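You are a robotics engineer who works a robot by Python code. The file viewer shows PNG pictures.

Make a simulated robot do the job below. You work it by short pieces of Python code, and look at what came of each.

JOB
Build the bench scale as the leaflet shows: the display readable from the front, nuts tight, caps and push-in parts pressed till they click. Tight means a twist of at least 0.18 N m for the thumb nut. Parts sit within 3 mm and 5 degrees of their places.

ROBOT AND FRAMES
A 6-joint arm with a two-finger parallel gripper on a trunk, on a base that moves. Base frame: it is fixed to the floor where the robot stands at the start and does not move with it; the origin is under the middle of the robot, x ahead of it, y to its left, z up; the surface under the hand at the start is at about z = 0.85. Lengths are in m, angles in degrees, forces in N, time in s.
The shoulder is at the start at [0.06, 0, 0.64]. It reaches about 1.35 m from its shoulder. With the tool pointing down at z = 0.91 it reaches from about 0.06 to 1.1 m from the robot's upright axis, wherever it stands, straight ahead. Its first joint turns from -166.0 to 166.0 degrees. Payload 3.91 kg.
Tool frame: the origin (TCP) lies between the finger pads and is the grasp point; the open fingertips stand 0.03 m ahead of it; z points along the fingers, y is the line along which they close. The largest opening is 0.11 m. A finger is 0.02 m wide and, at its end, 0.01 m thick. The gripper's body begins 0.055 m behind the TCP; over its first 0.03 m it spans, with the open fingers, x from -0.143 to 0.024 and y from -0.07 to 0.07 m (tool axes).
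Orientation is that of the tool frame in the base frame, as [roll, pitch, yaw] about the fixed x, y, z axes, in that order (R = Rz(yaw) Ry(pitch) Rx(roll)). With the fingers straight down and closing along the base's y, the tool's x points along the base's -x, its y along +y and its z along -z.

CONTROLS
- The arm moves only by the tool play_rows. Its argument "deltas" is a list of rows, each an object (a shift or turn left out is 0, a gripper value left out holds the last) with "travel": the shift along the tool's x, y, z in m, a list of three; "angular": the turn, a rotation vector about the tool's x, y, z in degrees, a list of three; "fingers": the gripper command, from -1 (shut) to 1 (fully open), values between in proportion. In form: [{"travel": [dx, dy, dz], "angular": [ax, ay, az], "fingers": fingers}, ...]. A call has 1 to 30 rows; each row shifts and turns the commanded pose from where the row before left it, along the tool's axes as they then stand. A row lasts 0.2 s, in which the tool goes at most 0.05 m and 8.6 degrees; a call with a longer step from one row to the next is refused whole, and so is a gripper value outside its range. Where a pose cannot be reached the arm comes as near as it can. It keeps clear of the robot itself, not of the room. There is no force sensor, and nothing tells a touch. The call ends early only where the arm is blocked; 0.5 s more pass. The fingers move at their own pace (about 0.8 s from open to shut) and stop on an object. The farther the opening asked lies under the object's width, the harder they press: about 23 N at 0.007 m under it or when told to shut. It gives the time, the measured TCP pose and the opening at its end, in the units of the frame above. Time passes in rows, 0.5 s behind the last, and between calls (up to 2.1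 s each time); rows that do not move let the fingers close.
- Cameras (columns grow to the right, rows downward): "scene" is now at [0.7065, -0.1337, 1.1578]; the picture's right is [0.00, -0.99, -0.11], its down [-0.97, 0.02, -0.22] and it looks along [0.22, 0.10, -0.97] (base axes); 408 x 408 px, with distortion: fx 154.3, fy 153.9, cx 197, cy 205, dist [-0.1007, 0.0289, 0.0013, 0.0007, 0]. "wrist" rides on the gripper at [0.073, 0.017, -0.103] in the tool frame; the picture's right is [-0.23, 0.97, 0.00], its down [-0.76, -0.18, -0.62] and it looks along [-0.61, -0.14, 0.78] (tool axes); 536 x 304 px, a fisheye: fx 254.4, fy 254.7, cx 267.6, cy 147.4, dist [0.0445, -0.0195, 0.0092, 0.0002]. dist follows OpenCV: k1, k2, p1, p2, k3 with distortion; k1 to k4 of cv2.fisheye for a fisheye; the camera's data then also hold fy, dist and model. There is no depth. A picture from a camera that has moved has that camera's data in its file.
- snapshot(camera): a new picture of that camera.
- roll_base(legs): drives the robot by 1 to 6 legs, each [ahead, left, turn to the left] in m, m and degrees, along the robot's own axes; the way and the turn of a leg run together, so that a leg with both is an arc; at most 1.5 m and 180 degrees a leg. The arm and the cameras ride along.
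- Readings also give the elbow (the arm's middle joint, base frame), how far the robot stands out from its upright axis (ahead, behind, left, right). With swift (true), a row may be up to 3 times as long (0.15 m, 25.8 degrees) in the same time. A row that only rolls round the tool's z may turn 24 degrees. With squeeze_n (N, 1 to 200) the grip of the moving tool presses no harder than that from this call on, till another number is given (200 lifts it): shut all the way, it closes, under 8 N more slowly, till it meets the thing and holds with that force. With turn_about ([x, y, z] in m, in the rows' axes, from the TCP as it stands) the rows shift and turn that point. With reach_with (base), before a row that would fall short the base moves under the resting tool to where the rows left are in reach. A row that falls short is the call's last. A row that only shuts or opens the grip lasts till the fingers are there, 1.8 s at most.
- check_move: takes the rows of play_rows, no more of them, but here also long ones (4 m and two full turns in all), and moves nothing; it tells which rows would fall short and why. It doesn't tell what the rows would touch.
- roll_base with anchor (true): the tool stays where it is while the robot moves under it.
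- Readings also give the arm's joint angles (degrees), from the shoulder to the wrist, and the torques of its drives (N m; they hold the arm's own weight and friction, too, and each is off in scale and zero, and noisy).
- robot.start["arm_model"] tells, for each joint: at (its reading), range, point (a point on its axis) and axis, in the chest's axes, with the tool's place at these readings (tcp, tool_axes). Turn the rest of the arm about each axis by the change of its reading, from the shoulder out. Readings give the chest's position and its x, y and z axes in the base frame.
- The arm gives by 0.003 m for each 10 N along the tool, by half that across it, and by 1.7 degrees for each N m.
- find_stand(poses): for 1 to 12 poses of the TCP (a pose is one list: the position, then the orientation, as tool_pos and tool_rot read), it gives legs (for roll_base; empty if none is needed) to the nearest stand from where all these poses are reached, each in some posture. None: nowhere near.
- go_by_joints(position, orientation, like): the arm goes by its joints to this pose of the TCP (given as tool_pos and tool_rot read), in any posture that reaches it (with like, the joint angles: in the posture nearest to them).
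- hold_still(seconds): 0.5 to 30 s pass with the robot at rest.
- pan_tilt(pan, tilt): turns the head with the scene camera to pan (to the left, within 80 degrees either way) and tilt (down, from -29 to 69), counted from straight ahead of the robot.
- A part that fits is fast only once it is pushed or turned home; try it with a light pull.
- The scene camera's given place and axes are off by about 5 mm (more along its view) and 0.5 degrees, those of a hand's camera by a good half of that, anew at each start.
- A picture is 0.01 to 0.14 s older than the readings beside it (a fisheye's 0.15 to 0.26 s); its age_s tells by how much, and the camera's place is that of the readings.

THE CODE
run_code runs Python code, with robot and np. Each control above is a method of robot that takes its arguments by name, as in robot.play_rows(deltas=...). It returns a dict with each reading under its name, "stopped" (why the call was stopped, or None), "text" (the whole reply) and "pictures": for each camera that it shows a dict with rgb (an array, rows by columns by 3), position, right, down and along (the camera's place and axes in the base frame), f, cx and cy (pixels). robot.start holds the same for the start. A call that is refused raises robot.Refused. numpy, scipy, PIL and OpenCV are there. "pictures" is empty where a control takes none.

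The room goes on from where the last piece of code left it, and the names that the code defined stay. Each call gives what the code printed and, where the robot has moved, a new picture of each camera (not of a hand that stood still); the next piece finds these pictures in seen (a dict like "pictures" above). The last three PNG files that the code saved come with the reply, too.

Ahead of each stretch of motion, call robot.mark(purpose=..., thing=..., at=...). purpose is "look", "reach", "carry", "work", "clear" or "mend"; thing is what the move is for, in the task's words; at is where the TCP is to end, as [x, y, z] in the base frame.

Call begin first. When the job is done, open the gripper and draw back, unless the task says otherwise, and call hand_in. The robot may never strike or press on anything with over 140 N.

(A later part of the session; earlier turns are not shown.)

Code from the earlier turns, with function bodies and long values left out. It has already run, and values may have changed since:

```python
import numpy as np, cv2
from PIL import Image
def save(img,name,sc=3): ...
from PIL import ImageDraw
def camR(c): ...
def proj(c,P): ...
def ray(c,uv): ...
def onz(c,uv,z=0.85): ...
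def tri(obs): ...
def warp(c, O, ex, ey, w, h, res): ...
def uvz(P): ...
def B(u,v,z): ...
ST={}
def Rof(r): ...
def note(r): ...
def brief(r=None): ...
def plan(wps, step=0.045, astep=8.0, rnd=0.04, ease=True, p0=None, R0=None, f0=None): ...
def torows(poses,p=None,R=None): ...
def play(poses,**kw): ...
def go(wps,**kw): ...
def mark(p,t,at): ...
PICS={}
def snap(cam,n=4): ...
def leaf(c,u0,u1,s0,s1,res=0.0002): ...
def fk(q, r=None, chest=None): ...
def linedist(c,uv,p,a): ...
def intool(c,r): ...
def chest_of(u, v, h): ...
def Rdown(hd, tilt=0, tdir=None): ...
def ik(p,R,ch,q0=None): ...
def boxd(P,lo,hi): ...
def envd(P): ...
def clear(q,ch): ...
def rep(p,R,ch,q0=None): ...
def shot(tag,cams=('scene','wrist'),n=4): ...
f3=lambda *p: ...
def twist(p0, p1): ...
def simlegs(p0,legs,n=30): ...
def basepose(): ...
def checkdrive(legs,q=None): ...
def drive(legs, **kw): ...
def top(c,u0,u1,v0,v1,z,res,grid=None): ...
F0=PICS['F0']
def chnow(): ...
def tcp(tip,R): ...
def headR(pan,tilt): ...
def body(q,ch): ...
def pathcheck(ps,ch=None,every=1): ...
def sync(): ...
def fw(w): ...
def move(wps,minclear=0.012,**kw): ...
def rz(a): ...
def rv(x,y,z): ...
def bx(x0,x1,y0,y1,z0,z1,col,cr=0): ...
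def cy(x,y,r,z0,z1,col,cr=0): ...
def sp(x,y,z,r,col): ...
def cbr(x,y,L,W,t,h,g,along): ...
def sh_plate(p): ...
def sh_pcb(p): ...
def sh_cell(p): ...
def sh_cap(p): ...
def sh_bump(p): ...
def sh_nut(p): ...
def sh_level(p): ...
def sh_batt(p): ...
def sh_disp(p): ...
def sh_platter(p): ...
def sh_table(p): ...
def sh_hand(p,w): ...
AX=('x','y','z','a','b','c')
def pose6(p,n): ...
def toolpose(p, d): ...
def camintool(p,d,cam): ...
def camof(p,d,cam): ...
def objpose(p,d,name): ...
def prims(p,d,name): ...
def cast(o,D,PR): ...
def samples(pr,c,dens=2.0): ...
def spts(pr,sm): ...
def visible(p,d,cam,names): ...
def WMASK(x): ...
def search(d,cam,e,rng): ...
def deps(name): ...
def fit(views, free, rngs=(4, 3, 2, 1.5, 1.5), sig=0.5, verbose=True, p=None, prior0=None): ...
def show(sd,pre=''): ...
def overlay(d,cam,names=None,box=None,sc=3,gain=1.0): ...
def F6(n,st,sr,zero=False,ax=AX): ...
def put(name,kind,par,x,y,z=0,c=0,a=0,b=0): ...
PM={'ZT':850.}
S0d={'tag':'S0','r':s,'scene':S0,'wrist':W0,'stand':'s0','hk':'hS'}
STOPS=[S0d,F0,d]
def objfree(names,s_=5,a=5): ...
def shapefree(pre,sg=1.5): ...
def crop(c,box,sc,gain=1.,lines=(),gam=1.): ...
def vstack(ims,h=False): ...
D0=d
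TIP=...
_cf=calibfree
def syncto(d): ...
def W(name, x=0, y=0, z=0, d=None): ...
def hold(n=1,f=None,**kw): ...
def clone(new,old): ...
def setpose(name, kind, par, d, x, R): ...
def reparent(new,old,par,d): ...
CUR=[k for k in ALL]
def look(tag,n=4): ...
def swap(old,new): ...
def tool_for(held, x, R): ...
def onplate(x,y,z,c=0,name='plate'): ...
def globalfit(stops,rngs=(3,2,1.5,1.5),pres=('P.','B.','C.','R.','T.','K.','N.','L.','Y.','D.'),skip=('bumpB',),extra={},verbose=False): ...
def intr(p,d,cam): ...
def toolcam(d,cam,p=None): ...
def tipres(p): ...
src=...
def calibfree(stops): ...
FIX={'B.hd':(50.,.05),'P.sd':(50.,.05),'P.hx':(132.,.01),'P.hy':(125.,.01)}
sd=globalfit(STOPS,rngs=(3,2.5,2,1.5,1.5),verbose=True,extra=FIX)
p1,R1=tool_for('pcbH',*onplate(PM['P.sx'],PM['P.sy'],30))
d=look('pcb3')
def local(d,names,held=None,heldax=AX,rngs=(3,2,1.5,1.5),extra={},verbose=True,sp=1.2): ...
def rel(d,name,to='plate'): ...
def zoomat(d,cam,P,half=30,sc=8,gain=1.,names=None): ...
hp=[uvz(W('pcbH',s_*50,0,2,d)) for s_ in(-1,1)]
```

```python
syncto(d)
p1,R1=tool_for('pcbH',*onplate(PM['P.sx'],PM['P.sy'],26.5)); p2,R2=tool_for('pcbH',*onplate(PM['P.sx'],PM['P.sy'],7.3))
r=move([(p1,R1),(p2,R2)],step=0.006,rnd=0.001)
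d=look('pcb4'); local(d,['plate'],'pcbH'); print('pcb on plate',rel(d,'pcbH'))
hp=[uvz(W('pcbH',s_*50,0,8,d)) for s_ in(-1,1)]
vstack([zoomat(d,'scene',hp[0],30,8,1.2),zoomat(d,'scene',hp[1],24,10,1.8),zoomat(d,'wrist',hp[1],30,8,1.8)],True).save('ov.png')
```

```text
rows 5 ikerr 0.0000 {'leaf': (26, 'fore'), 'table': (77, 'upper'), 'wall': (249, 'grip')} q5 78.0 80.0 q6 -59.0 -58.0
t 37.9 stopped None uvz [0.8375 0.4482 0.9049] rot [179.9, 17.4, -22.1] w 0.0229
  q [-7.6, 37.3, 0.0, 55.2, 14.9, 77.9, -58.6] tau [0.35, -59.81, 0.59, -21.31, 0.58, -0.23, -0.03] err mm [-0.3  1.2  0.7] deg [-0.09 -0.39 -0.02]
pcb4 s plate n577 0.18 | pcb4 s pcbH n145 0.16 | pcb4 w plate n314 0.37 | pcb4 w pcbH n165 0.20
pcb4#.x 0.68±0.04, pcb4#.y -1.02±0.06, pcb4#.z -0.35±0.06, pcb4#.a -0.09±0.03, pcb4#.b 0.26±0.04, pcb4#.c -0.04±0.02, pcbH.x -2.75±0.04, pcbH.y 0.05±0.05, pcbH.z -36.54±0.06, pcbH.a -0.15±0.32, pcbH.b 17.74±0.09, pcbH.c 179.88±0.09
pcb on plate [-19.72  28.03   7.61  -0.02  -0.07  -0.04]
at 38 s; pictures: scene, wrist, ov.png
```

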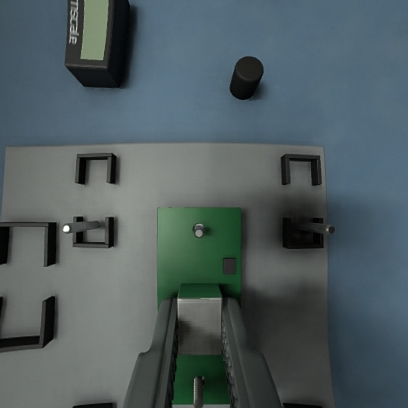

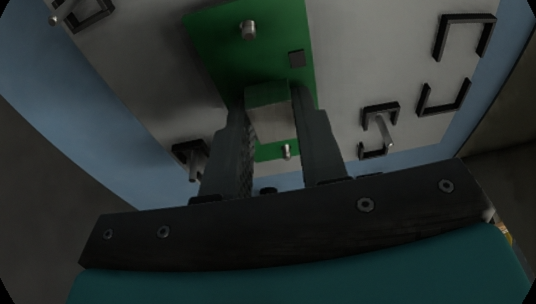

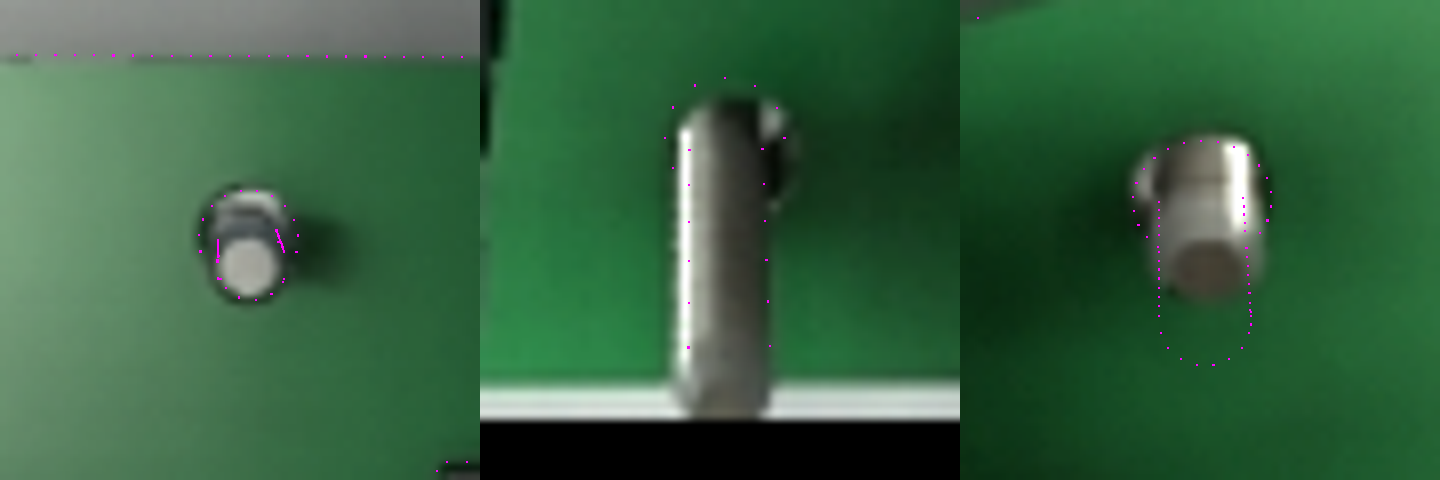

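```python
for cam in('scene','wrist'):
    a_=cv2.cvtColor(d[cam]['rgb'],cv2.COLOR_RGB2GRAY).astype(np.float32); b_=cv2.cvtColor(seen[cam]['rgb'],cv2.COLOR_RGB2GRAY).astype(np.float32)
    sl=(slice(130,330),slice(0,150)) if cam=='scene' else (slice(0,150),slice(340,490))
    M=np.eye(2,3,dtype=np.float32); cv2.findTransformECC(a_[sl].copy(),b_[sl].copy(),M,cv2.MOTION_TRANSLATION); print(cam,M[:,2],seen[cam]['position']-d[cam]['position'])
STOPS+= [PICS['pcb3'],PICS['pcb4']]
def _cf(stops):
    fr={'sc.x':(0.,4),'sc.y':(0.,4),'sc.z':(0.,7)}; fr.update(F6('sc',0,.5,True,'abc')); fr.update(F6('wc',3,.4,True)); fr.update(F6('hp',.5,.05,True))
    for x in stops:
        fr.update(F6(x['tag']+'#',1.0,.15,True)); fr.update(F6(x['hk']+'%',0,.07,True,'ab'))
        if x['stand']!='F1': fr.update(F6(x['stand']+'@',1,.1,True,'xyc'))
    fr['ZT']=(850.,2); return fr
PM['P.sh']=23.; PM['P.sr']=2.8; FIX['P.sr']=(2.8,.01); FIX.pop('B.hd'); FIX.pop('P.sd')
sd=globalfit(STOPS,rngs=(3,2,1.5,1.5),verbose=False,extra=FIX)
show(sd,('sc.','wc.','F.','ZT','s0@','P.','B.','pcb','plate.','S0#','F0#')); print(tipres(PM).round(1)); print(rel(d,'pcbH'))
def resid(d,cam,names=None,sc=3,k=30):
    c,E=visible(PM,d,cam,names or d['objs']); im=Image.fromarray(c['rgb']).resize((c['rgb'].shape[1]*sc,c['rgb'].shape[0]*sc)); dr=ImageDraw.Draw(im)
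    for e in E.values():
        off,wt=search(d,cam,e,1.5)
        for q,n,o,w in zip((e['uv']+.5)*sc,e['n'],off,wt):
            if w>0.3: dr.line([tuple(q),tuple(q+n*o*k)],fill=(255,0,255))
    return im
resid(PICS['pcb3'],'scene',k=20).save('r1.png'); resid(PICS['pcb3'],'wrist',k=20).save('r2.png')
```

```text
scene [ 0.0302 -0.0191] [0. 0. 0.]
wrist [0.0038 0.0022] [0. 0. 0.]
sc.x -3.33±0.51, sc.y 0.69±0.52, sc.z -7.68±0.50, sc.a -0.04±0.08, sc.b 0.25±0.08, sc.c -0.17±0.08, wc.x -2.37±0.23, wc.y -3.33±0.21, wc.z 2.25±0.36, wc.a 0.04±0.08, wc.b -0.10±0.10, wc.c 0.25±0.06, S0#.x -0.02±0.79, S0#.y -0.09±0.79, S0#.z -1.35±0.54, S0#.a -0.13±0.08, S0#.b -0.01±0.07, S0#.c 0.01±0.09, s0@.x -0.02±0.79, s0@.y -0.09±0.79, s0@.c 0.01±0.08, F0#.x 0.12±0.65, F0#.y -0.57±0.71, F0#.z -0.31±0.58, F0#.a -0.04±0.08, F0#.b -0.03±0.07, F0#.c 0.07±0.07, pcb0#.x -0.18±0.40, pcb0#.y 0.30±0.39, pcb0#.z 0.38±0.39, pcb0#.a 0.01±0.06, pcb0#.b -0.01±0.06, pcb0#.c -0.04±0.06, pcb1#.x -0.04±0.41, pcb1#.y 0.65±0.42, pcb1#.z -0.06±0.41, pcb1#.a 0.13±0.07, pcb1#.b 0.06±0.07, pcb1#.c -0.09±0.08, pcb2#.x -0.06±0.38, pcb2#.y -0.28±0.38, pcb2#.z 0.47±0.39, pcb2#.a -0.12±0.06, pcb2#.b 0.03±0.06, pcb2#.c -0.03±0.06, pcb3#.x 0.53±0.41, pcb3#.y -0.48±0.41, pcb3#.z 0.47±0.39, pcb3#.a 0.06±0.06, pcb3#.b 0.17±0.06, pcb3#.c 0.10±0.06, pcb4#.x -0.77±0.41, pcb4#.y -0.06±0.41, pcb4#.z 0.37±0.40, pcb4#.a -0.03±0.06, pcb4#.b 0.02±0.06, pcb4#.c 0.01±0.06, ZT 850.16±0.51, F.x 9.29±0.14, F.y 0.74±0.12, F.z 30.04±0.28, sc.f -0.15±0.08, sc.u -1.32±0.12, sc.v -0.57±0.15, wc.f 0.27±0.07, wc.u -0.76±0.41, wc.v 0.32±0.32, plate.x 851.58±0.40, plate.y 420.44±0.56, plate.c 4.07±0.07, pcb.x 1099.31±0.40, pcb.y 252.87±0.39, pcb.c 1.32±0.10, pcb1.x 1098.88±0.42, pcb1.y 253.05±0.41, pcb1.c 1.15±0.11, pcbH.x -3.02±0.15, pcbH.y 0.08±0.12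, pcbH.z -37.51±0.35, pcbH.a -0.31±0.18, pcbH.b 17.69±0.08, pcbH.c 180.06±0.09, P.hx 132.00±0.01, P.hy 125.00±0.01, P.t 9.67±0.13, P.yF -46.74±0.41, P.yB 102.74±0.43, P.cx 89.77±0.10, P.cL 30.64±0.05, P.cW 10.66±0.03, P.w 2.73±0.03, P.h 6.50±0.05, P.g 12.08±0.04, P.po 17.89±0.05, P.pr 2.99±0.03, P.ph 24.57±0.20, P.sx -20.07±0.13, P.sd 50.37±0.13, P.sy 28.23±0.42, P.oh 8.00±0.01, P.sr 2.80±0.01, P.sh 23.28±0.32, P.bx 88.74±0.14, P.by 28.38±0.41, P.bL 24.52±0.09, P.bW 14.59±0.10, P.bg 12.24±0.16, P.dx -29.84±0.05, P.dy -99.66±0.42, P.dL 40.57±0.06, P.dW 17.56±0.04, P.dg 12.19±0.06, P.rx 79.78±0.11, P.ry -99.65±0.42, P.ro 16.42±0.05, P.ri 12.12±0.06, P.rh 5.58±0.08, P.or 6.00±0.01, B.hx 63.79±0.09, B.hy 26.93±0.04, B.t 3.48±0.16, B.cx 15.77±0.03, B.cy 11.45±0.06, B.ch 17.76±0.07, B.hd 50.07±0.10, B.hr 3.80±0.06, B.kx 26.87±0.11, B.ky 18.92±0.06, B.ka 4.86±0.11, B.kb 4.02±0.06, B.kh 2.03±0.33
[-0.3  0.3 -0.2  0.5  1.2 -0.3 -0.9 -0.1 -1.1  0.6  1.1 -0.5 -0.4 -0.2]
[-21.16  28.48   8.76   0.18  -0.27   0.18]
at 38 s; pictures: r1.png, r2.png
```

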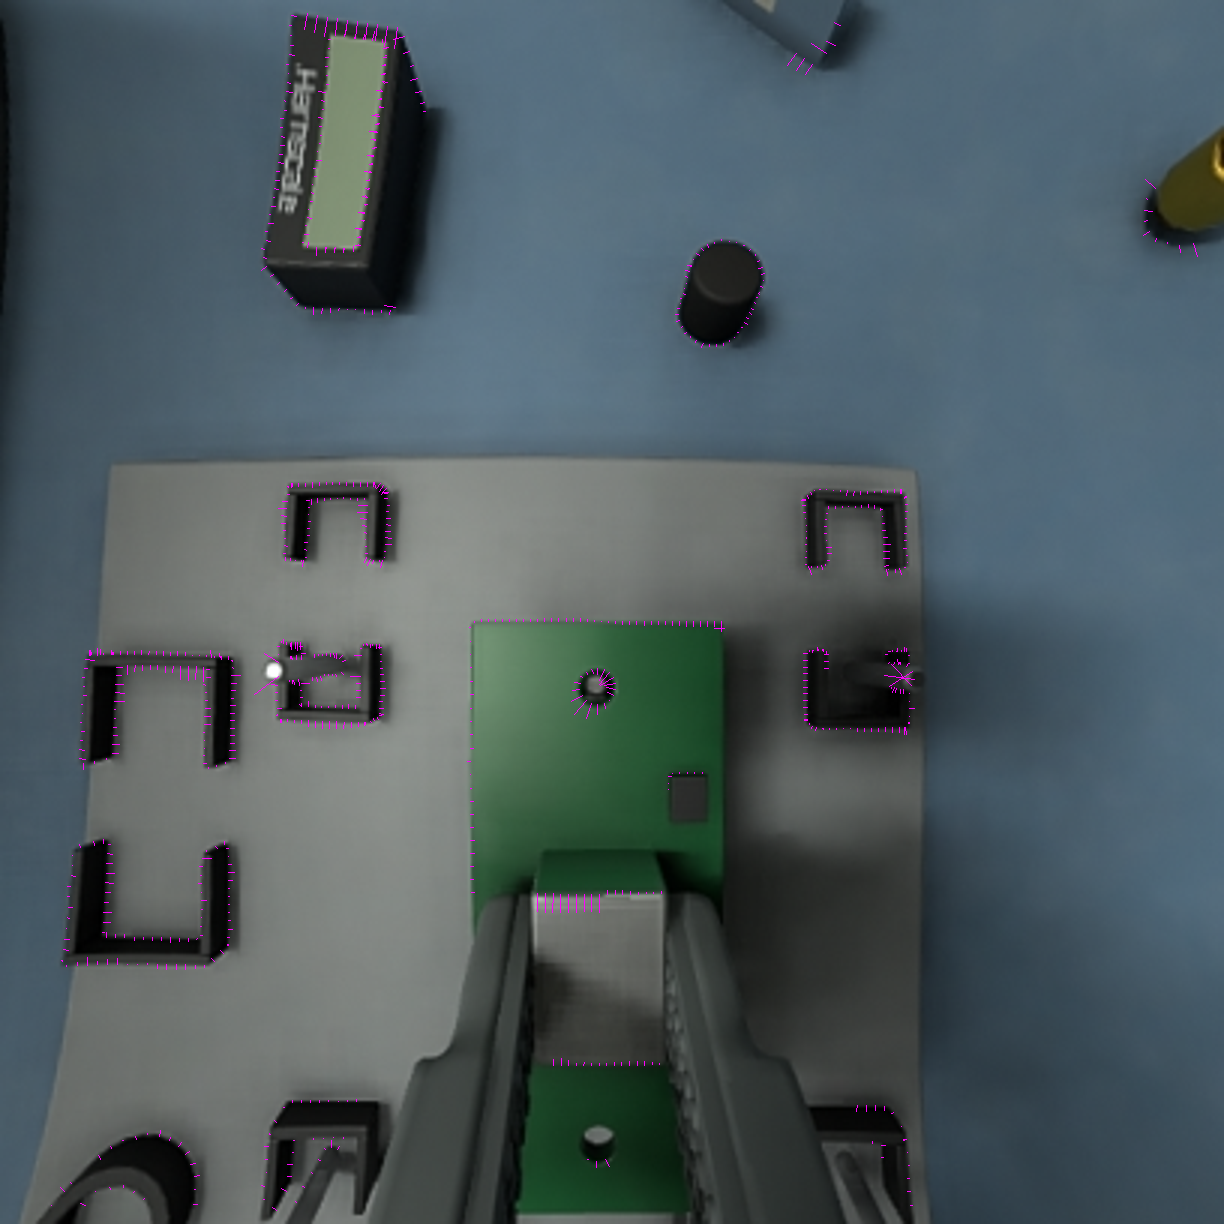

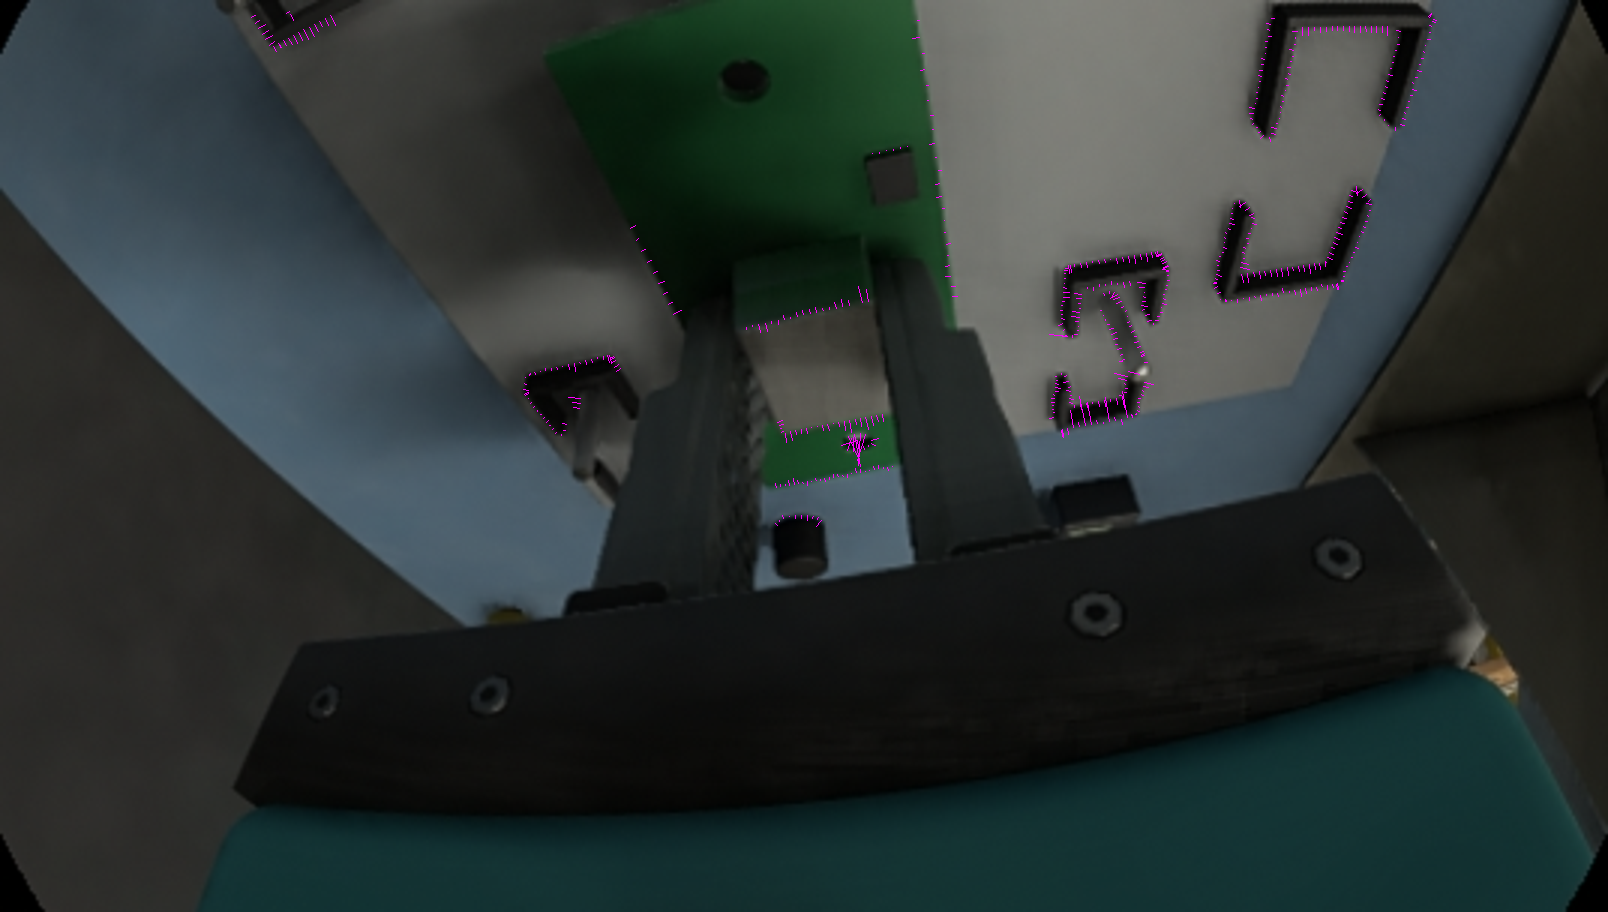

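```python
syncto(d)
p2,R2=tool_for('pcbH',*onplate(-20.2,28.2,5.5))
r=move([(p2,R2)],step=0.003)
d=look('pcb5'); local(d,['plate'],'pcbH'); print('pcb on plate',rel(d,'pcbH'))
```

```text
rows 2 ikerr 0.0000 {'leaf': (25, 'fore'), 'table': (76, 'upper'), 'wall': (248, 'grip')} q5 78.0 78.0 q6 -59.0 -59.0
t 38.6 stopped None uvz [0.838  0.4471 0.9032] rot [-180.0, 18.0, -22.5] w 0.0229
  q [-7.5, 36.9, 0.0, 56.1, 15.3, 77.0, -58.5] tau [0.42, -57.48, 0.87, -20.55, 0.42, 0.03, -0.01] err mm [-0.4 -0.9  1.2] deg [ 0.4   0.17 -0.26]
pcb5 s plate n514 0.49 | pcb5 s pcbH n144 0.12 | pcb5 w plate n656 0.17 | pcb5 w pcbH n151 0.21
pcb5#.x -0.15±0.03, pcb5#.y 0.90±0.05, pcb5#.z -0.70±0.04, pcb5#.a 0.11±0.02, pcb5#.b -0.29±0.03, pcb5#.c 0.16±0.02, pcbH.x -2.98±0.04, pcbH.y 0.07±0.04, pcbH.z -37.52±0.05, pcbH.a -0.33±0.28, pcbH.b 17.66±0.09, pcbH.c 180.04±0.08
pcb on plate [-20.34  28.44   6.03   0.41   0.05  -0.12]
at 39 s; pictures: scene, wrist
```

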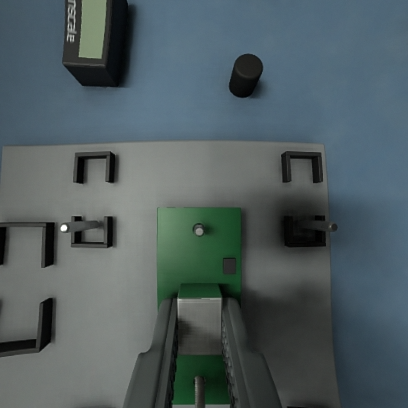

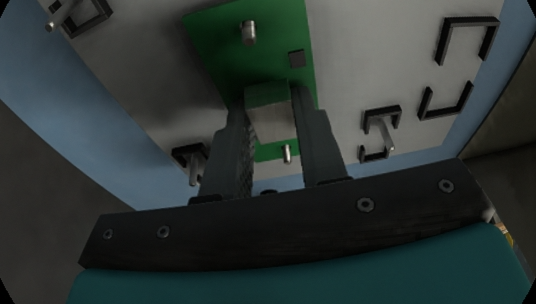

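```python
d['hk']='h5'; local(d,['plate'],'pcbH',extra=F6('h5%',0,.3,True,'abc')); print(rel(d,'pcbH'),ST['r']['head pan, tilt'])
PM['P.oh']=6.; FIX['P.oh']=(6.,.01)
put('pcbP','pcb','plate',-20.2,28.3,6.); swap('pcbH','pcbP')
syncto(d)
mark('clear','circuit board',ST['cp']+[0,0,0.06])
r=hold(1,fw(0.044))
Rn=Rdown(175); tg=tcp(W('nutB',0,0,60),Rn)
mark('reach','thumb nut',tcp(W('nutB',0,0,3),Rn))
r=move([(ST['cp']+[0,0,0.075],),(B(1.22,0.535,0.965),Rdown(176,2)),(tg,Rn,fw(0.05))],rnd=0.05)
d=look('nB0'); local(d,['nutB','batt','level','platter'],extra=objfree(['nutB','batt','level']))
P=uvz(W('nutB',0,0,6))
vstack([zoomat(d,'scene',P,30,12,1.5),zoomat(d,'wrist',P,30,12,1.8)],True).save('ov.png')
```

```text
pcb5 s plate n568 0.20 | pcb5 s pcbH n151 0.39 | pcb5 w plate n654 0.20 | pcb5 w pcbH n138 0.20
pcb5#.x -0.30±0.03, pcb5#.y 0.89±0.05, pcb5#.z -0.57±0.04, pcb5#.a 0.20±0.03, pcb5#.b 0.00±0.03, pcb5#.c 0.25±0.02, pcbH.x -3.35±0.05, pcbH.y 0.28±0.05, pcbH.z -36.89±0.06, pcbH.a 0.04±0.25, pcbH.b 17.90±0.06, pcbH.c 180.39±0.08, h5%.a -0.22±0.01, h5%.b -0.04±0.01, h5%.c 0.28±0.02
[-20.13  28.27   6.67   0.15   0.08   0.37] [0.0, 15.0]
rows 13 ikerr 0.0000 {'leaf': (28, 'fore'), 'table': (75, 'upper'), 'wall': (158, 'grip')} q5 80.0 87.0 q6 -72.0 -57.0
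t 42.9 stopped None uvz [1.2817 0.5409 0.941 ] rot [179.4, -0.1, -31.7] w 0.0499
  q [16.8, 27.1, 0.0, 67.3, 0.0, 85.9, -71.6] tau [-0.24, -51.22, 0.57, -20.8, 0.21, 0.26, 0.01] err mm [ 0.4 -0.9  0.8] deg [-0.56  0.23 -0.4 ]
nB0 s nutB n57 1.10 | nB0 s batt n116 0.26 | nB0 s level n72 0.10 | nB0 s platter n77 0.28 | nB0 w nutB n73 0.45 | nB0 w level n44 0.14 | nB0 w platter n76 0.24
nB0#.x 0.19±0.26, nB0#.y -1.19±0.22, nB0#.z -0.38±0.14, nB0#.a -0.02±0.06, nB0#.b -0.07±0.09, nB0#.c 0.02±0.10, nutB.x 1280.66±0.25, nutB.y 540.73±0.20, batt.x 1150.33±0.28, batt.y 575.31±0.22, batt.c 121.47±0.22, level.x 1258.84±0.37, level.y 633.51±0.22
at 43 s; pictures: scene, wrist, ov.png
```

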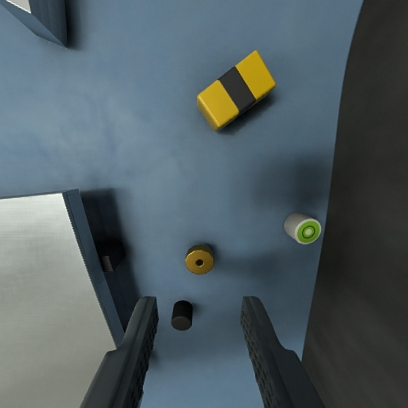

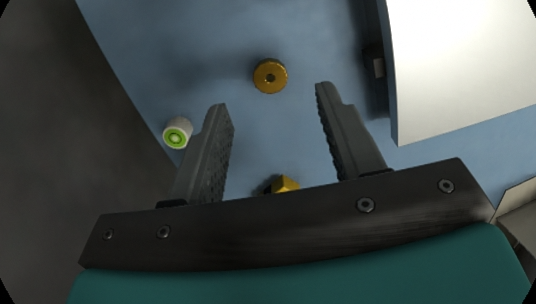

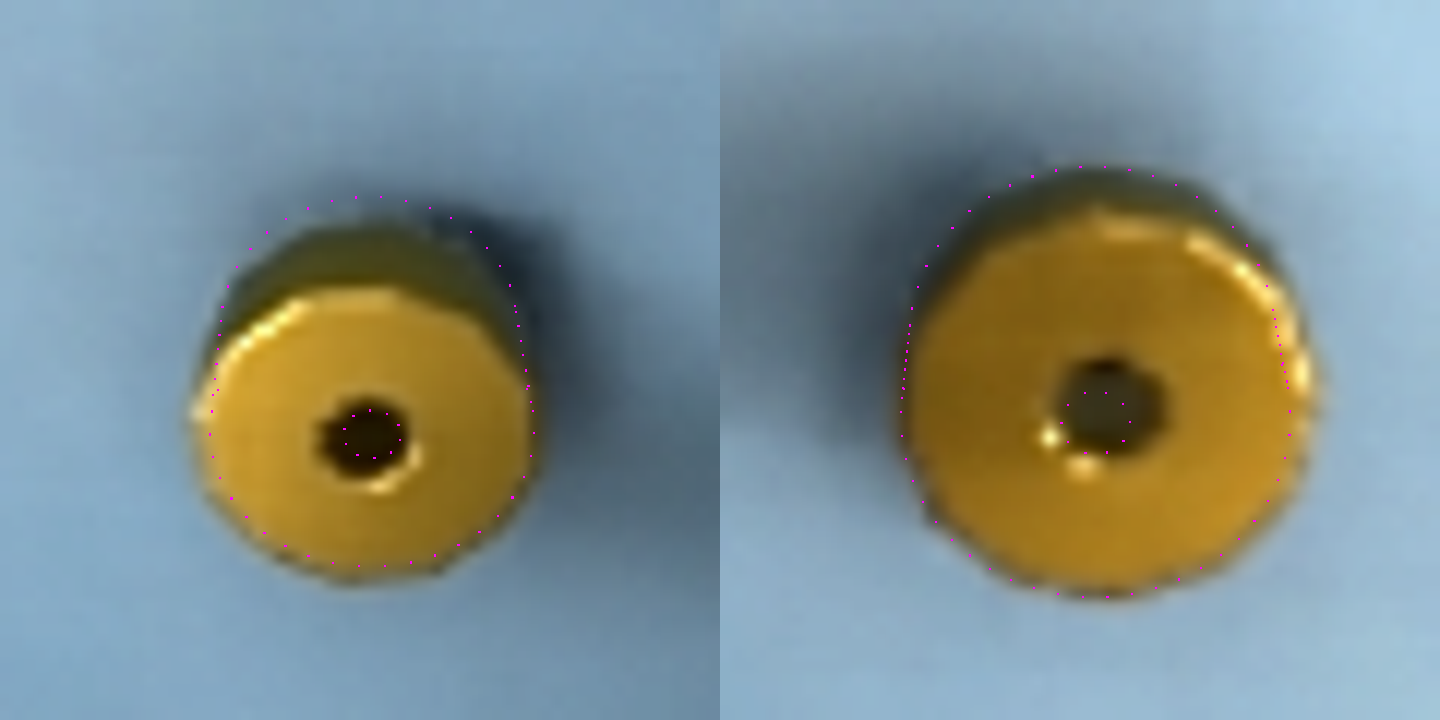

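```python
def zraw(d,cam,P,half=30,sc=8,gain=1.,gam=1.,lines=()):
    c=camof(PM,d,cam); q=proj(c,P); x0,y0=int(q[0])-half,int(q[1])-half
    return crop(c,(x0,y0,x0+2*half,y0+2*half),sc,gain,lines,gam)
PA=uvz(W('nutA',0,0,6))
vstack([vstack([zraw(S0d,'scene',P,12,20,1.3,.7),zraw(F0,'scene',P,12,20,1.3,.7),zraw(F0,'wrist',P,12,20,1.3,.7)],True),vstack([zraw(PICS['pcb3'],'scene',PA,20,12,1.3,.7),zraw(PICS['pcb2'],'wrist',PA,12,20,1.5,.7),zraw(S0d,'scene',PA,12,20,1.3,.7)],True)]).save('ov.png')
```

```text
at 43 s; pictures: ov.png
```

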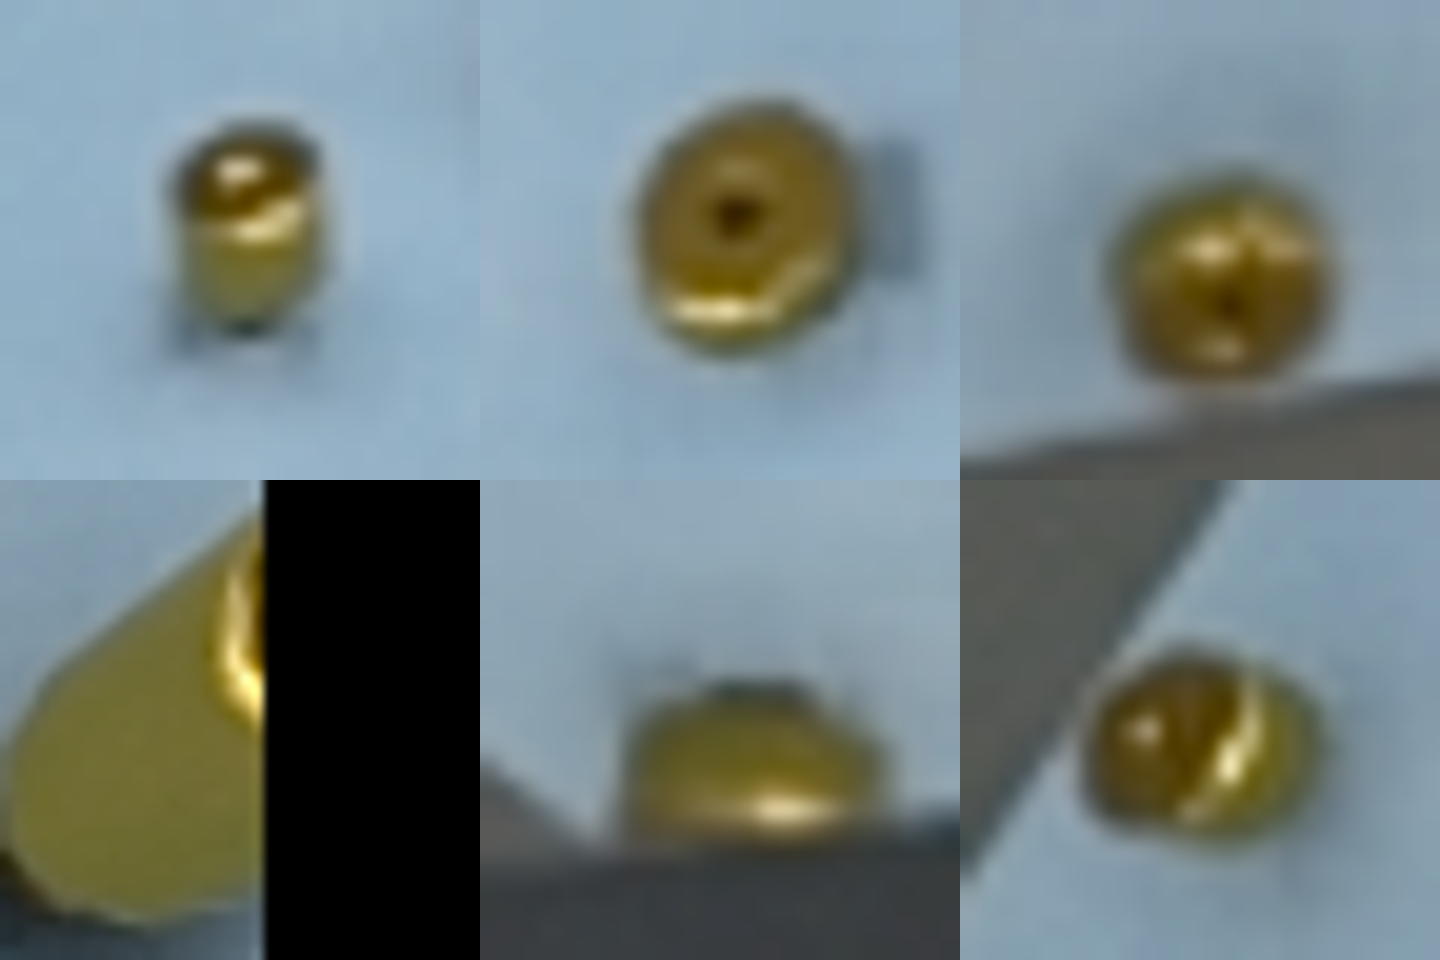

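```python
src=src.replace("def sh_nut(p): return [cy(0,0,p['N.r'],0,p['N.h'],'brass'),","def sh_nut(p): return [cy(0,0,7,0,p['N.z'],'side'),cy(0,0,p['N.r'],p['N.z'],p['N.h'],'brass'),").replace("brass=(110,80,20)","brass=(140,110,30)")
exec(src); open('vis.py','w').write(src)
PM.update({'N.z':4.,'N.r':12.4,'N.h':13.5,'N.hr':3.2})
fr=objfree(['nutB','batt','level'],2,2); fr.update(shapefree('N.',2)); fr.update(shapefree('Y.',1)); fr.update(shapefree('L.',1)); fr.update(F6('nB0#',1,.15,True))
sd=fit([(x,cam,['nutB','batt','level','platter']) for x in(d,F0,S0d) for cam in('scene','wrist')],fr,rngs=(2.5,2,1.5,1.5)); show(sd)
P=uvz(W('nutB',0,0,6))
vstack([zoomat(d,'scene',P,22,12,1.5),zoomat(d,'wrist',P,22,12,1.8)],True).save('ov.png')
```

```text
nB0 s nutB n62 0.29 | nB0 s batt n130 0.23 | nB0 s level n74 0.34 | nB0 s platter n77 0.27 | nB0 w nutB n78 0.23 | nB0 w level n51 0.32 | nB0 w platter n87 0.16 | F0 s nutB n28 0.18 | F0 s batt n36 0.27 | F0 s level n26 0.25 | F0 s platter n170 0.10 | F0 w platter n153 0.21 | S0 s nutB n10 0.31 | S0 s batt n33 0.18 | S0 s level n27 0.27 | S0 s platter n66 0.26
nutB.x 1281.32±0.15, nutB.y 540.61±0.14, batt.x 1150.37±0.22, batt.y 575.94±0.19, batt.c 121.46±0.20, level.x 1259.15±0.23, level.y 633.82±0.20, N.r 12.75±0.10, N.h 14.58±0.25, N.hr 3.21±0.18, N.z 5.55±0.43, Y.L 23.22±0.13, Y.W 11.65±0.08, Y.H 19.22±0.35, Y.b 6.63±0.08, Y.e 0.36±0.11, L.r 10.73±0.10, L.h 18.68±0.21, L.gr 10.38±0.12, L.gh -0.09±1.00, nB0#.x 0.30±0.21, nB0#.y -0.80±0.18, nB0#.z 0.20±0.14, nB0#.a 0.09±0.07, nB0#.b -0.09±0.11, nB0#.c 0.03±0.07
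at 43 s; pictures: ov.png
```

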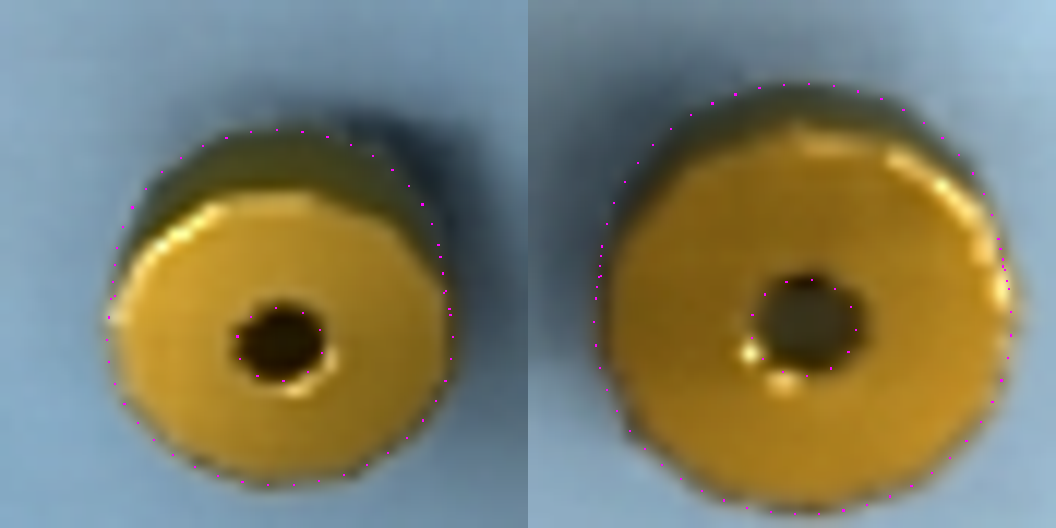

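```python
syncto(d)
Rn=Rdown(175); g=tcp(W('nutB',0,0,5.5),Rn)
r=move([(g+[0,0,0.015],Rn,fw(0.04)),(g,Rn,fw(0.04))],step=0.02)
r=hold(1,-1); brief()
d=look('nB1'); clone('nutB1','nutB'); swap('nutB','nutB1'); d['objs']=list(CUR)
local(d,['nutB1','batt','level','platter'],extra=objfree(['nutB1'],1))
reparent('nutBH','nutB1','tool',d); swap('nutB1','nutBH'); PM['nutBH.c']=0; print([round(PM['nutBH.'+a],2) for a in AX])
P=uvz(W('nutB1',0,0,8))
vstack([zoomat(d,'scene',P,45,8,1.5),zoomat(d,'wrist',P,45,8,1.8)],True).save('ov.png')
```

```text
rows 4 ikerr 0.0000 {'leaf': (303, 'elbow'), 'table': (47, 'head'), 'wall': (158, 'grip')} q5 80.0 85.0 q6 -72.0 -72.0
t 44.3 stopped None uvz [1.2818 0.5403 0.8862] rot [179.6, -0.3, -31.2] w 0.0402
  q [16.7, 27.3, 0.0, 72.8, -0.1, 80.0, -72.0] tau [-0.02, -50.87, 0.31, -20.99, 0.14, 0.07, 0.03] err mm [ 0.3 -0.4  0.5] deg [-0.5  -0.05  0.1 ]
t 44.9 stopped None uvz [1.28   0.5407 0.8836] rot [180.0, -0.2, -31.2] w 0.0233
  q [16.7, 27.2, 0.0, 73.0, -0.2, 79.6, -71.9] tau [0.44, -50.55, 0.41, -21.31, 0.18, 0.06, -0.01] err mm [-1.1  0.7 -2.1] deg [-0.1  -0.17  0.1 ]
nB1 s nutB1 n46 0.21 | nB1 s batt n108 0.18 | nB1 s level n37 0.56 | nB1 s platter n15 0.31 | nB1 w nutB1 n46 0.18 | nB1 w level n64 0.47 | nB1 w platter n24 0.44
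nB1#.x 0.81±0.10, nB1#.y -0.36±0.13, nB1#.z 1.92±0.04, nB1#.a -0.19±0.06, nB1#.b 0.03±0.05, nB1#.c 0.10±0.05, nutB1.x 1281.33±0.11, nutB1.y 540.17±0.15
[-0.39, 0.02, -35.36, -0.19, -0.19, 0]
at 45 s; pictures: scene, wrist, ov.png
```

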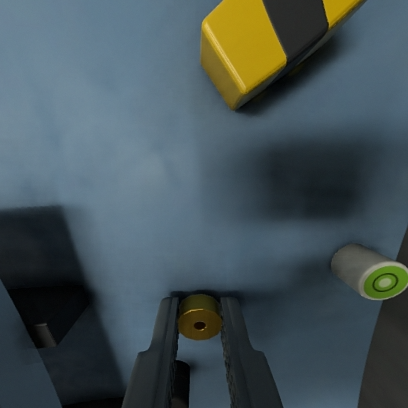

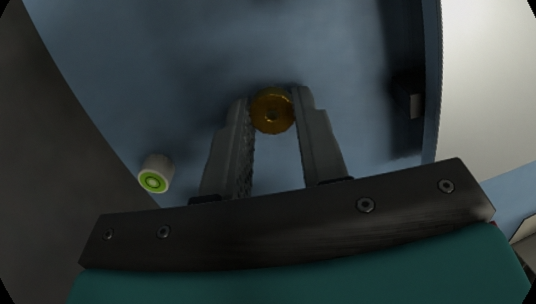

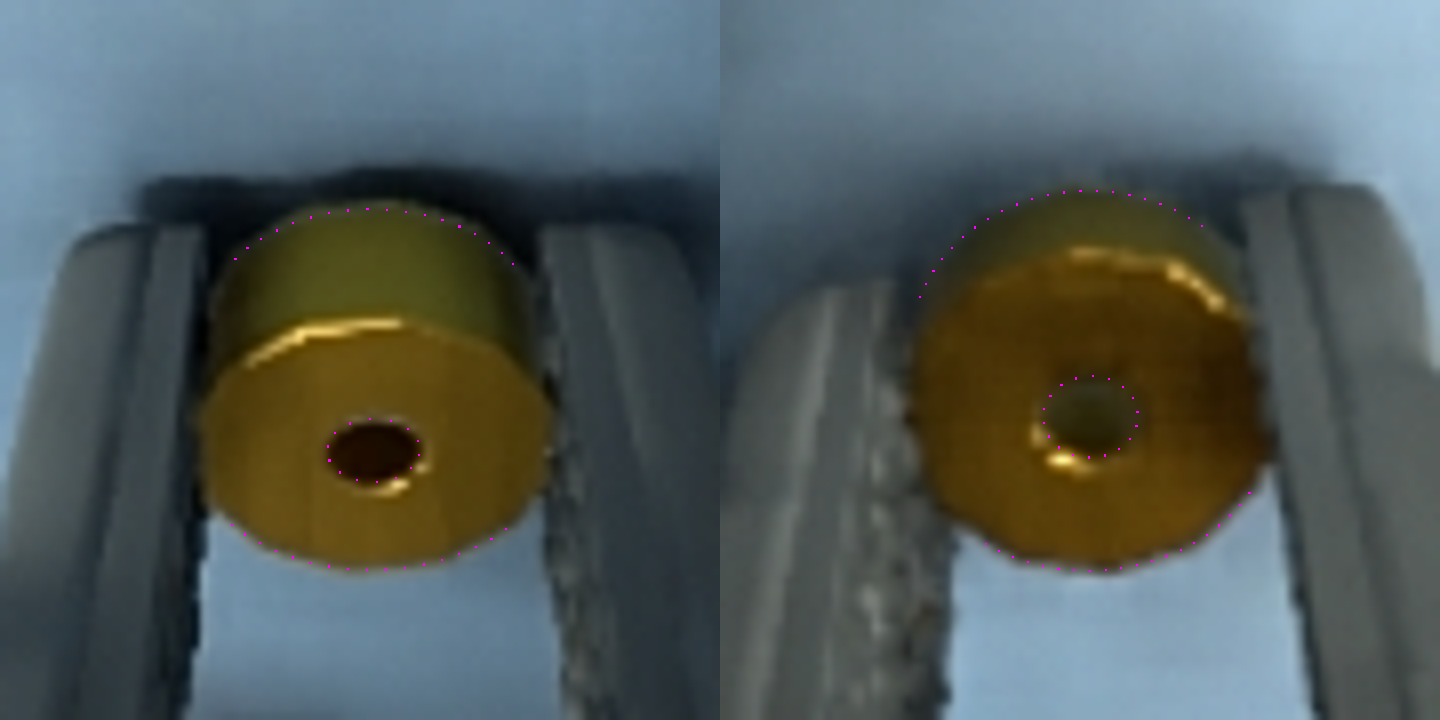

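```python
c0=camof(PM,S0d,'scene'); c1=camof(PM,F0,'scene')
print('left end',onz(c0,f3((0,857),(405,1185))),onz(c1,f3((232,100),(150,430))))
print('front/right',onz(c1,f3((748,1110),(500,887),(1224,560))),'back',onz(c1,f3((700,150),(1224,193))))
A=[];b=[]
for c_,uv in [(c0,f3(30,1000)),(c1,f3(170,150))]:
    r_=ray(c_,uv); n=np.array([-r_[2],r_[1]]); n/=np.linalg.norm(n); A.append(n); b.append(n@c_['position'][1:])
cL=dict(PICS['L1']); cL['position']=uvz(cL['position'])
for k in('right','down','along'): cL[k]=uvz(cL[k])
r_=ray(cL,(163,385)); n=np.array([-r_[2],r_[1]]); n/=np.linalg.norm(n); A.append(n); b.append(n@cL['position'][1:])
print('pipe v,z',np.linalg.lstsq(np.array(A),np.array(b),rcond=None)[:2])
print('leaf',tri([(c1,f3(5,512)),(dict(PICS['travel']['scene'],position=uvz(PICS['travel']['scene']['position']),**{k:uvz(PICS['travel']['scene'][k]) for k in('right','down','along')}),f3(530,191))]))
bp=basepose(); az=np.radians(bp[2]+5); Rt=Rdown(bp[2]+5+158); pt=B(bp[0]+0.6*np.cos(az),bp[1]+0.6*np.sin(az),1.19)
syncto(d); ps=plan([(ST['cp']+[0,0,0.09],),(pt,Rt)],rnd=0.07); pathcheck(ps)
qt,_=ik(pt,Rt,chnow(),[0,0,0,80,0,98,-158]); print(qt)
way=[bp,(0.36,-0.37,62),(0.02,0.0,10),(0.03,0.37,0)]
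legs=[twist(a_,b_) for a_,b_ in zip(way[:-1],way[1:])]; print(np.round(legs,3)); checkdrive(legs,qt)
print(robot.check_move(deltas=torows(ps))['text'])
```

```text
left end [[0.3748 0.5833 0.85  ]
 [0.376  0.1983 0.85  ]] [[0.3761 0.6659 0.85  ]
 [0.3819 0.1368 0.85  ]]
front/right [[1.609  0.0141 0.85  ]
 [1.3459 0.0066 0.85  ]
 [1.6093 0.4978 0.85  ]] back [[1.1903 0.6655 0.85  ]
 [1.5046 0.6628 0.85  ]]
pipe v,z (array([0.7029, 0.6387]), array([0.0002]))
leaf (array([0.9948, 0.1857, 1.1132]), [1.7, 1.7])
rows 17 ikerr 0.0000 {'leaf': (129, 'head'), 'table': (73, 'head'), 'wall': (158, 'grip')} q5 82.0 102.0 q6 -157.0 -72.0
[  -6.3359   -3.2259    0.       80.9141   -0.0572  102.1739 -156.9003]
[[  0.005   1.194 -58.1  ]
 [ -0.06    0.517 -52.   ]
 [  0.042   0.368 -10.   ]]
end [ 0.0299  0.37   -0.    ] base-table 0.013 base-wall 0.1 min v -0.51 {'leaf': (np.float64(0.112), 'head'), 'table': (np.float64(0.202), 'upper'), 'wall': (np.float64(0.264), 'grip')}
[[1.15, 0.13], [1.04, 0.09], [0.92, 0.08], [0.8, 0.09], [0.69, 0.13], [0.58, 0.18], [0.59, 0.18], [0.59, 0.18], [0.59, 0.17], [0.59, 0.17], [0.59, 0.16], [0.6, 0.22], [0.6, 0.27], [0.61, 0.33], [0.61, 0.38], [0.62, 0.43]]
every row is in reach
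at 45 s; pictures: scene, wrist
```

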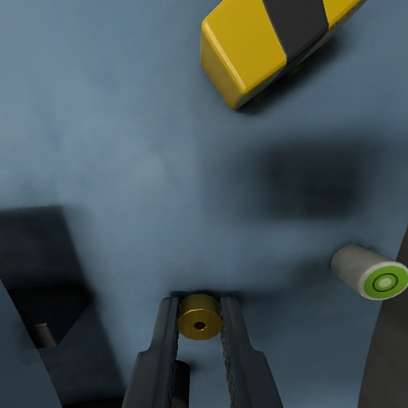

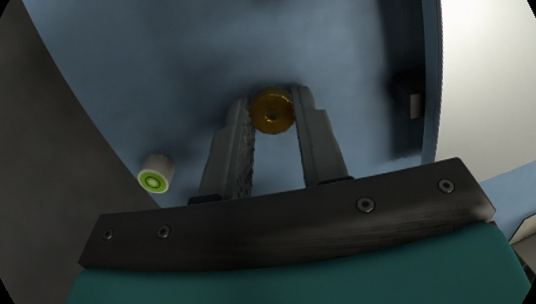

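```python
way=[bp,(0.33,-0.39,62),(0.0,0.0,10),(0.035,0.36,0)]
legs=[twist(a_,b_) for a_,b_ in zip(way[:-1],way[1:])]; checkdrive(legs,qt)
mark('carry','thumb nut',tcp(W('plate',30,28,15),Rdown(0)))
r=play(ps); brief(); d=look('tr1',2)
r=drive(legs); brief(); print(basepose(),r['text'].splitlines()[-1])
STAND='L1'; d=look('L1a')
local(d,['plate','pcbP','disp','cellA','cellB','bumpA','capA'],'nutBH','xyzab',rngs=(4,3,2,1.5),sp=2)
overlay(d,'scene').save('ov.png')
```

```text
end [ 0.0349  0.36   -0.    ] base-table 0.025 base-wall 0.11 min v -0.52 {'leaf': (np.float64(0.122), 'head'), 'table': (np.float64(0.215), 'upper'), 'wall': (np.float64(0.274), 'grip')}
[[1.15, 0.13], [1.03, 0.08], [0.91, 0.07], [0.79, 0.07], [0.66, 0.11], [0.55, 0.16], [0.56, 0.16], [0.56, 0.17], [0.56, 0.17], [0.57, 0.17], [0.57, 0.16], [0.58, 0.22], [0.59, 0.27], [0.6, 0.32], [0.61, 0.37], [0.63, 0.42]]
t 49.5 stopped None uvz [1.1572 0.1357 1.1884] rot [179.9, 0.2, 76.5] w 0.0233
  q [-6.2, -3.2, 0.0, 81.0, -0.1, 102.2, -156.7] tau [0.89, -20.18, 0.65, -19.77, 0.01, 0.25, 0.01] err mm [-1.6 -0.3 -1.6] deg [-0.22 -0.05 -0.3 ]
t 60.3 stopped None uvz [0.6378 0.4165 1.189 ] rot [179.9, 0.1, -43.2] w 0.0233
  q [-6.2, -3.3, 0.0, 81.0, 0.0, 102.2, -156.7] tau [0.09, -19.05, 0.45, -20.12, 0.09, 0.18, -0.02] err mm [ 4.5  6.9 -1. ] deg [-0.    0.14 -0.1 ]
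[0.0392 0.3539 0.2   ] cut short: leg 1
L1a s plate n214 0.31 | L1a s pcbP n74 0.20 | L1a s disp n97 0.88 | L1a s cellA n76 0.49 | L1a s cellB n93 0.20 | L1a s bumpA n20 0.64 | L1a s capA n8 0.95 | L1a s nutBH n48 0.23 | L1a w plate n25 0.18 | L1a w disp n71 0.98 | L1a w cellA n70 0.53 | L1a w cellB n110 0.33 | L1a w bumpA n26 0.79 | L1a w capA n11 0.12 | L1a w nutBH n52 0.26
L1a#.x 2.07±0.45, L1a#.y 2.31±0.60, L1a#.z -3.90±0.24, L1a#.a -0.32±0.10, L1a#.b 0.04±0.07, L1a#.c -0.64±0.03, nutBH.x -0.60±0.09, nutBH.y 0.03±0.13, nutBH.z -35.53±0.06, nutBH.a -0.37±0.66, nutBH.b 1.12±0.47
at 60 s; pictures: scene, wrist, ov.png
```

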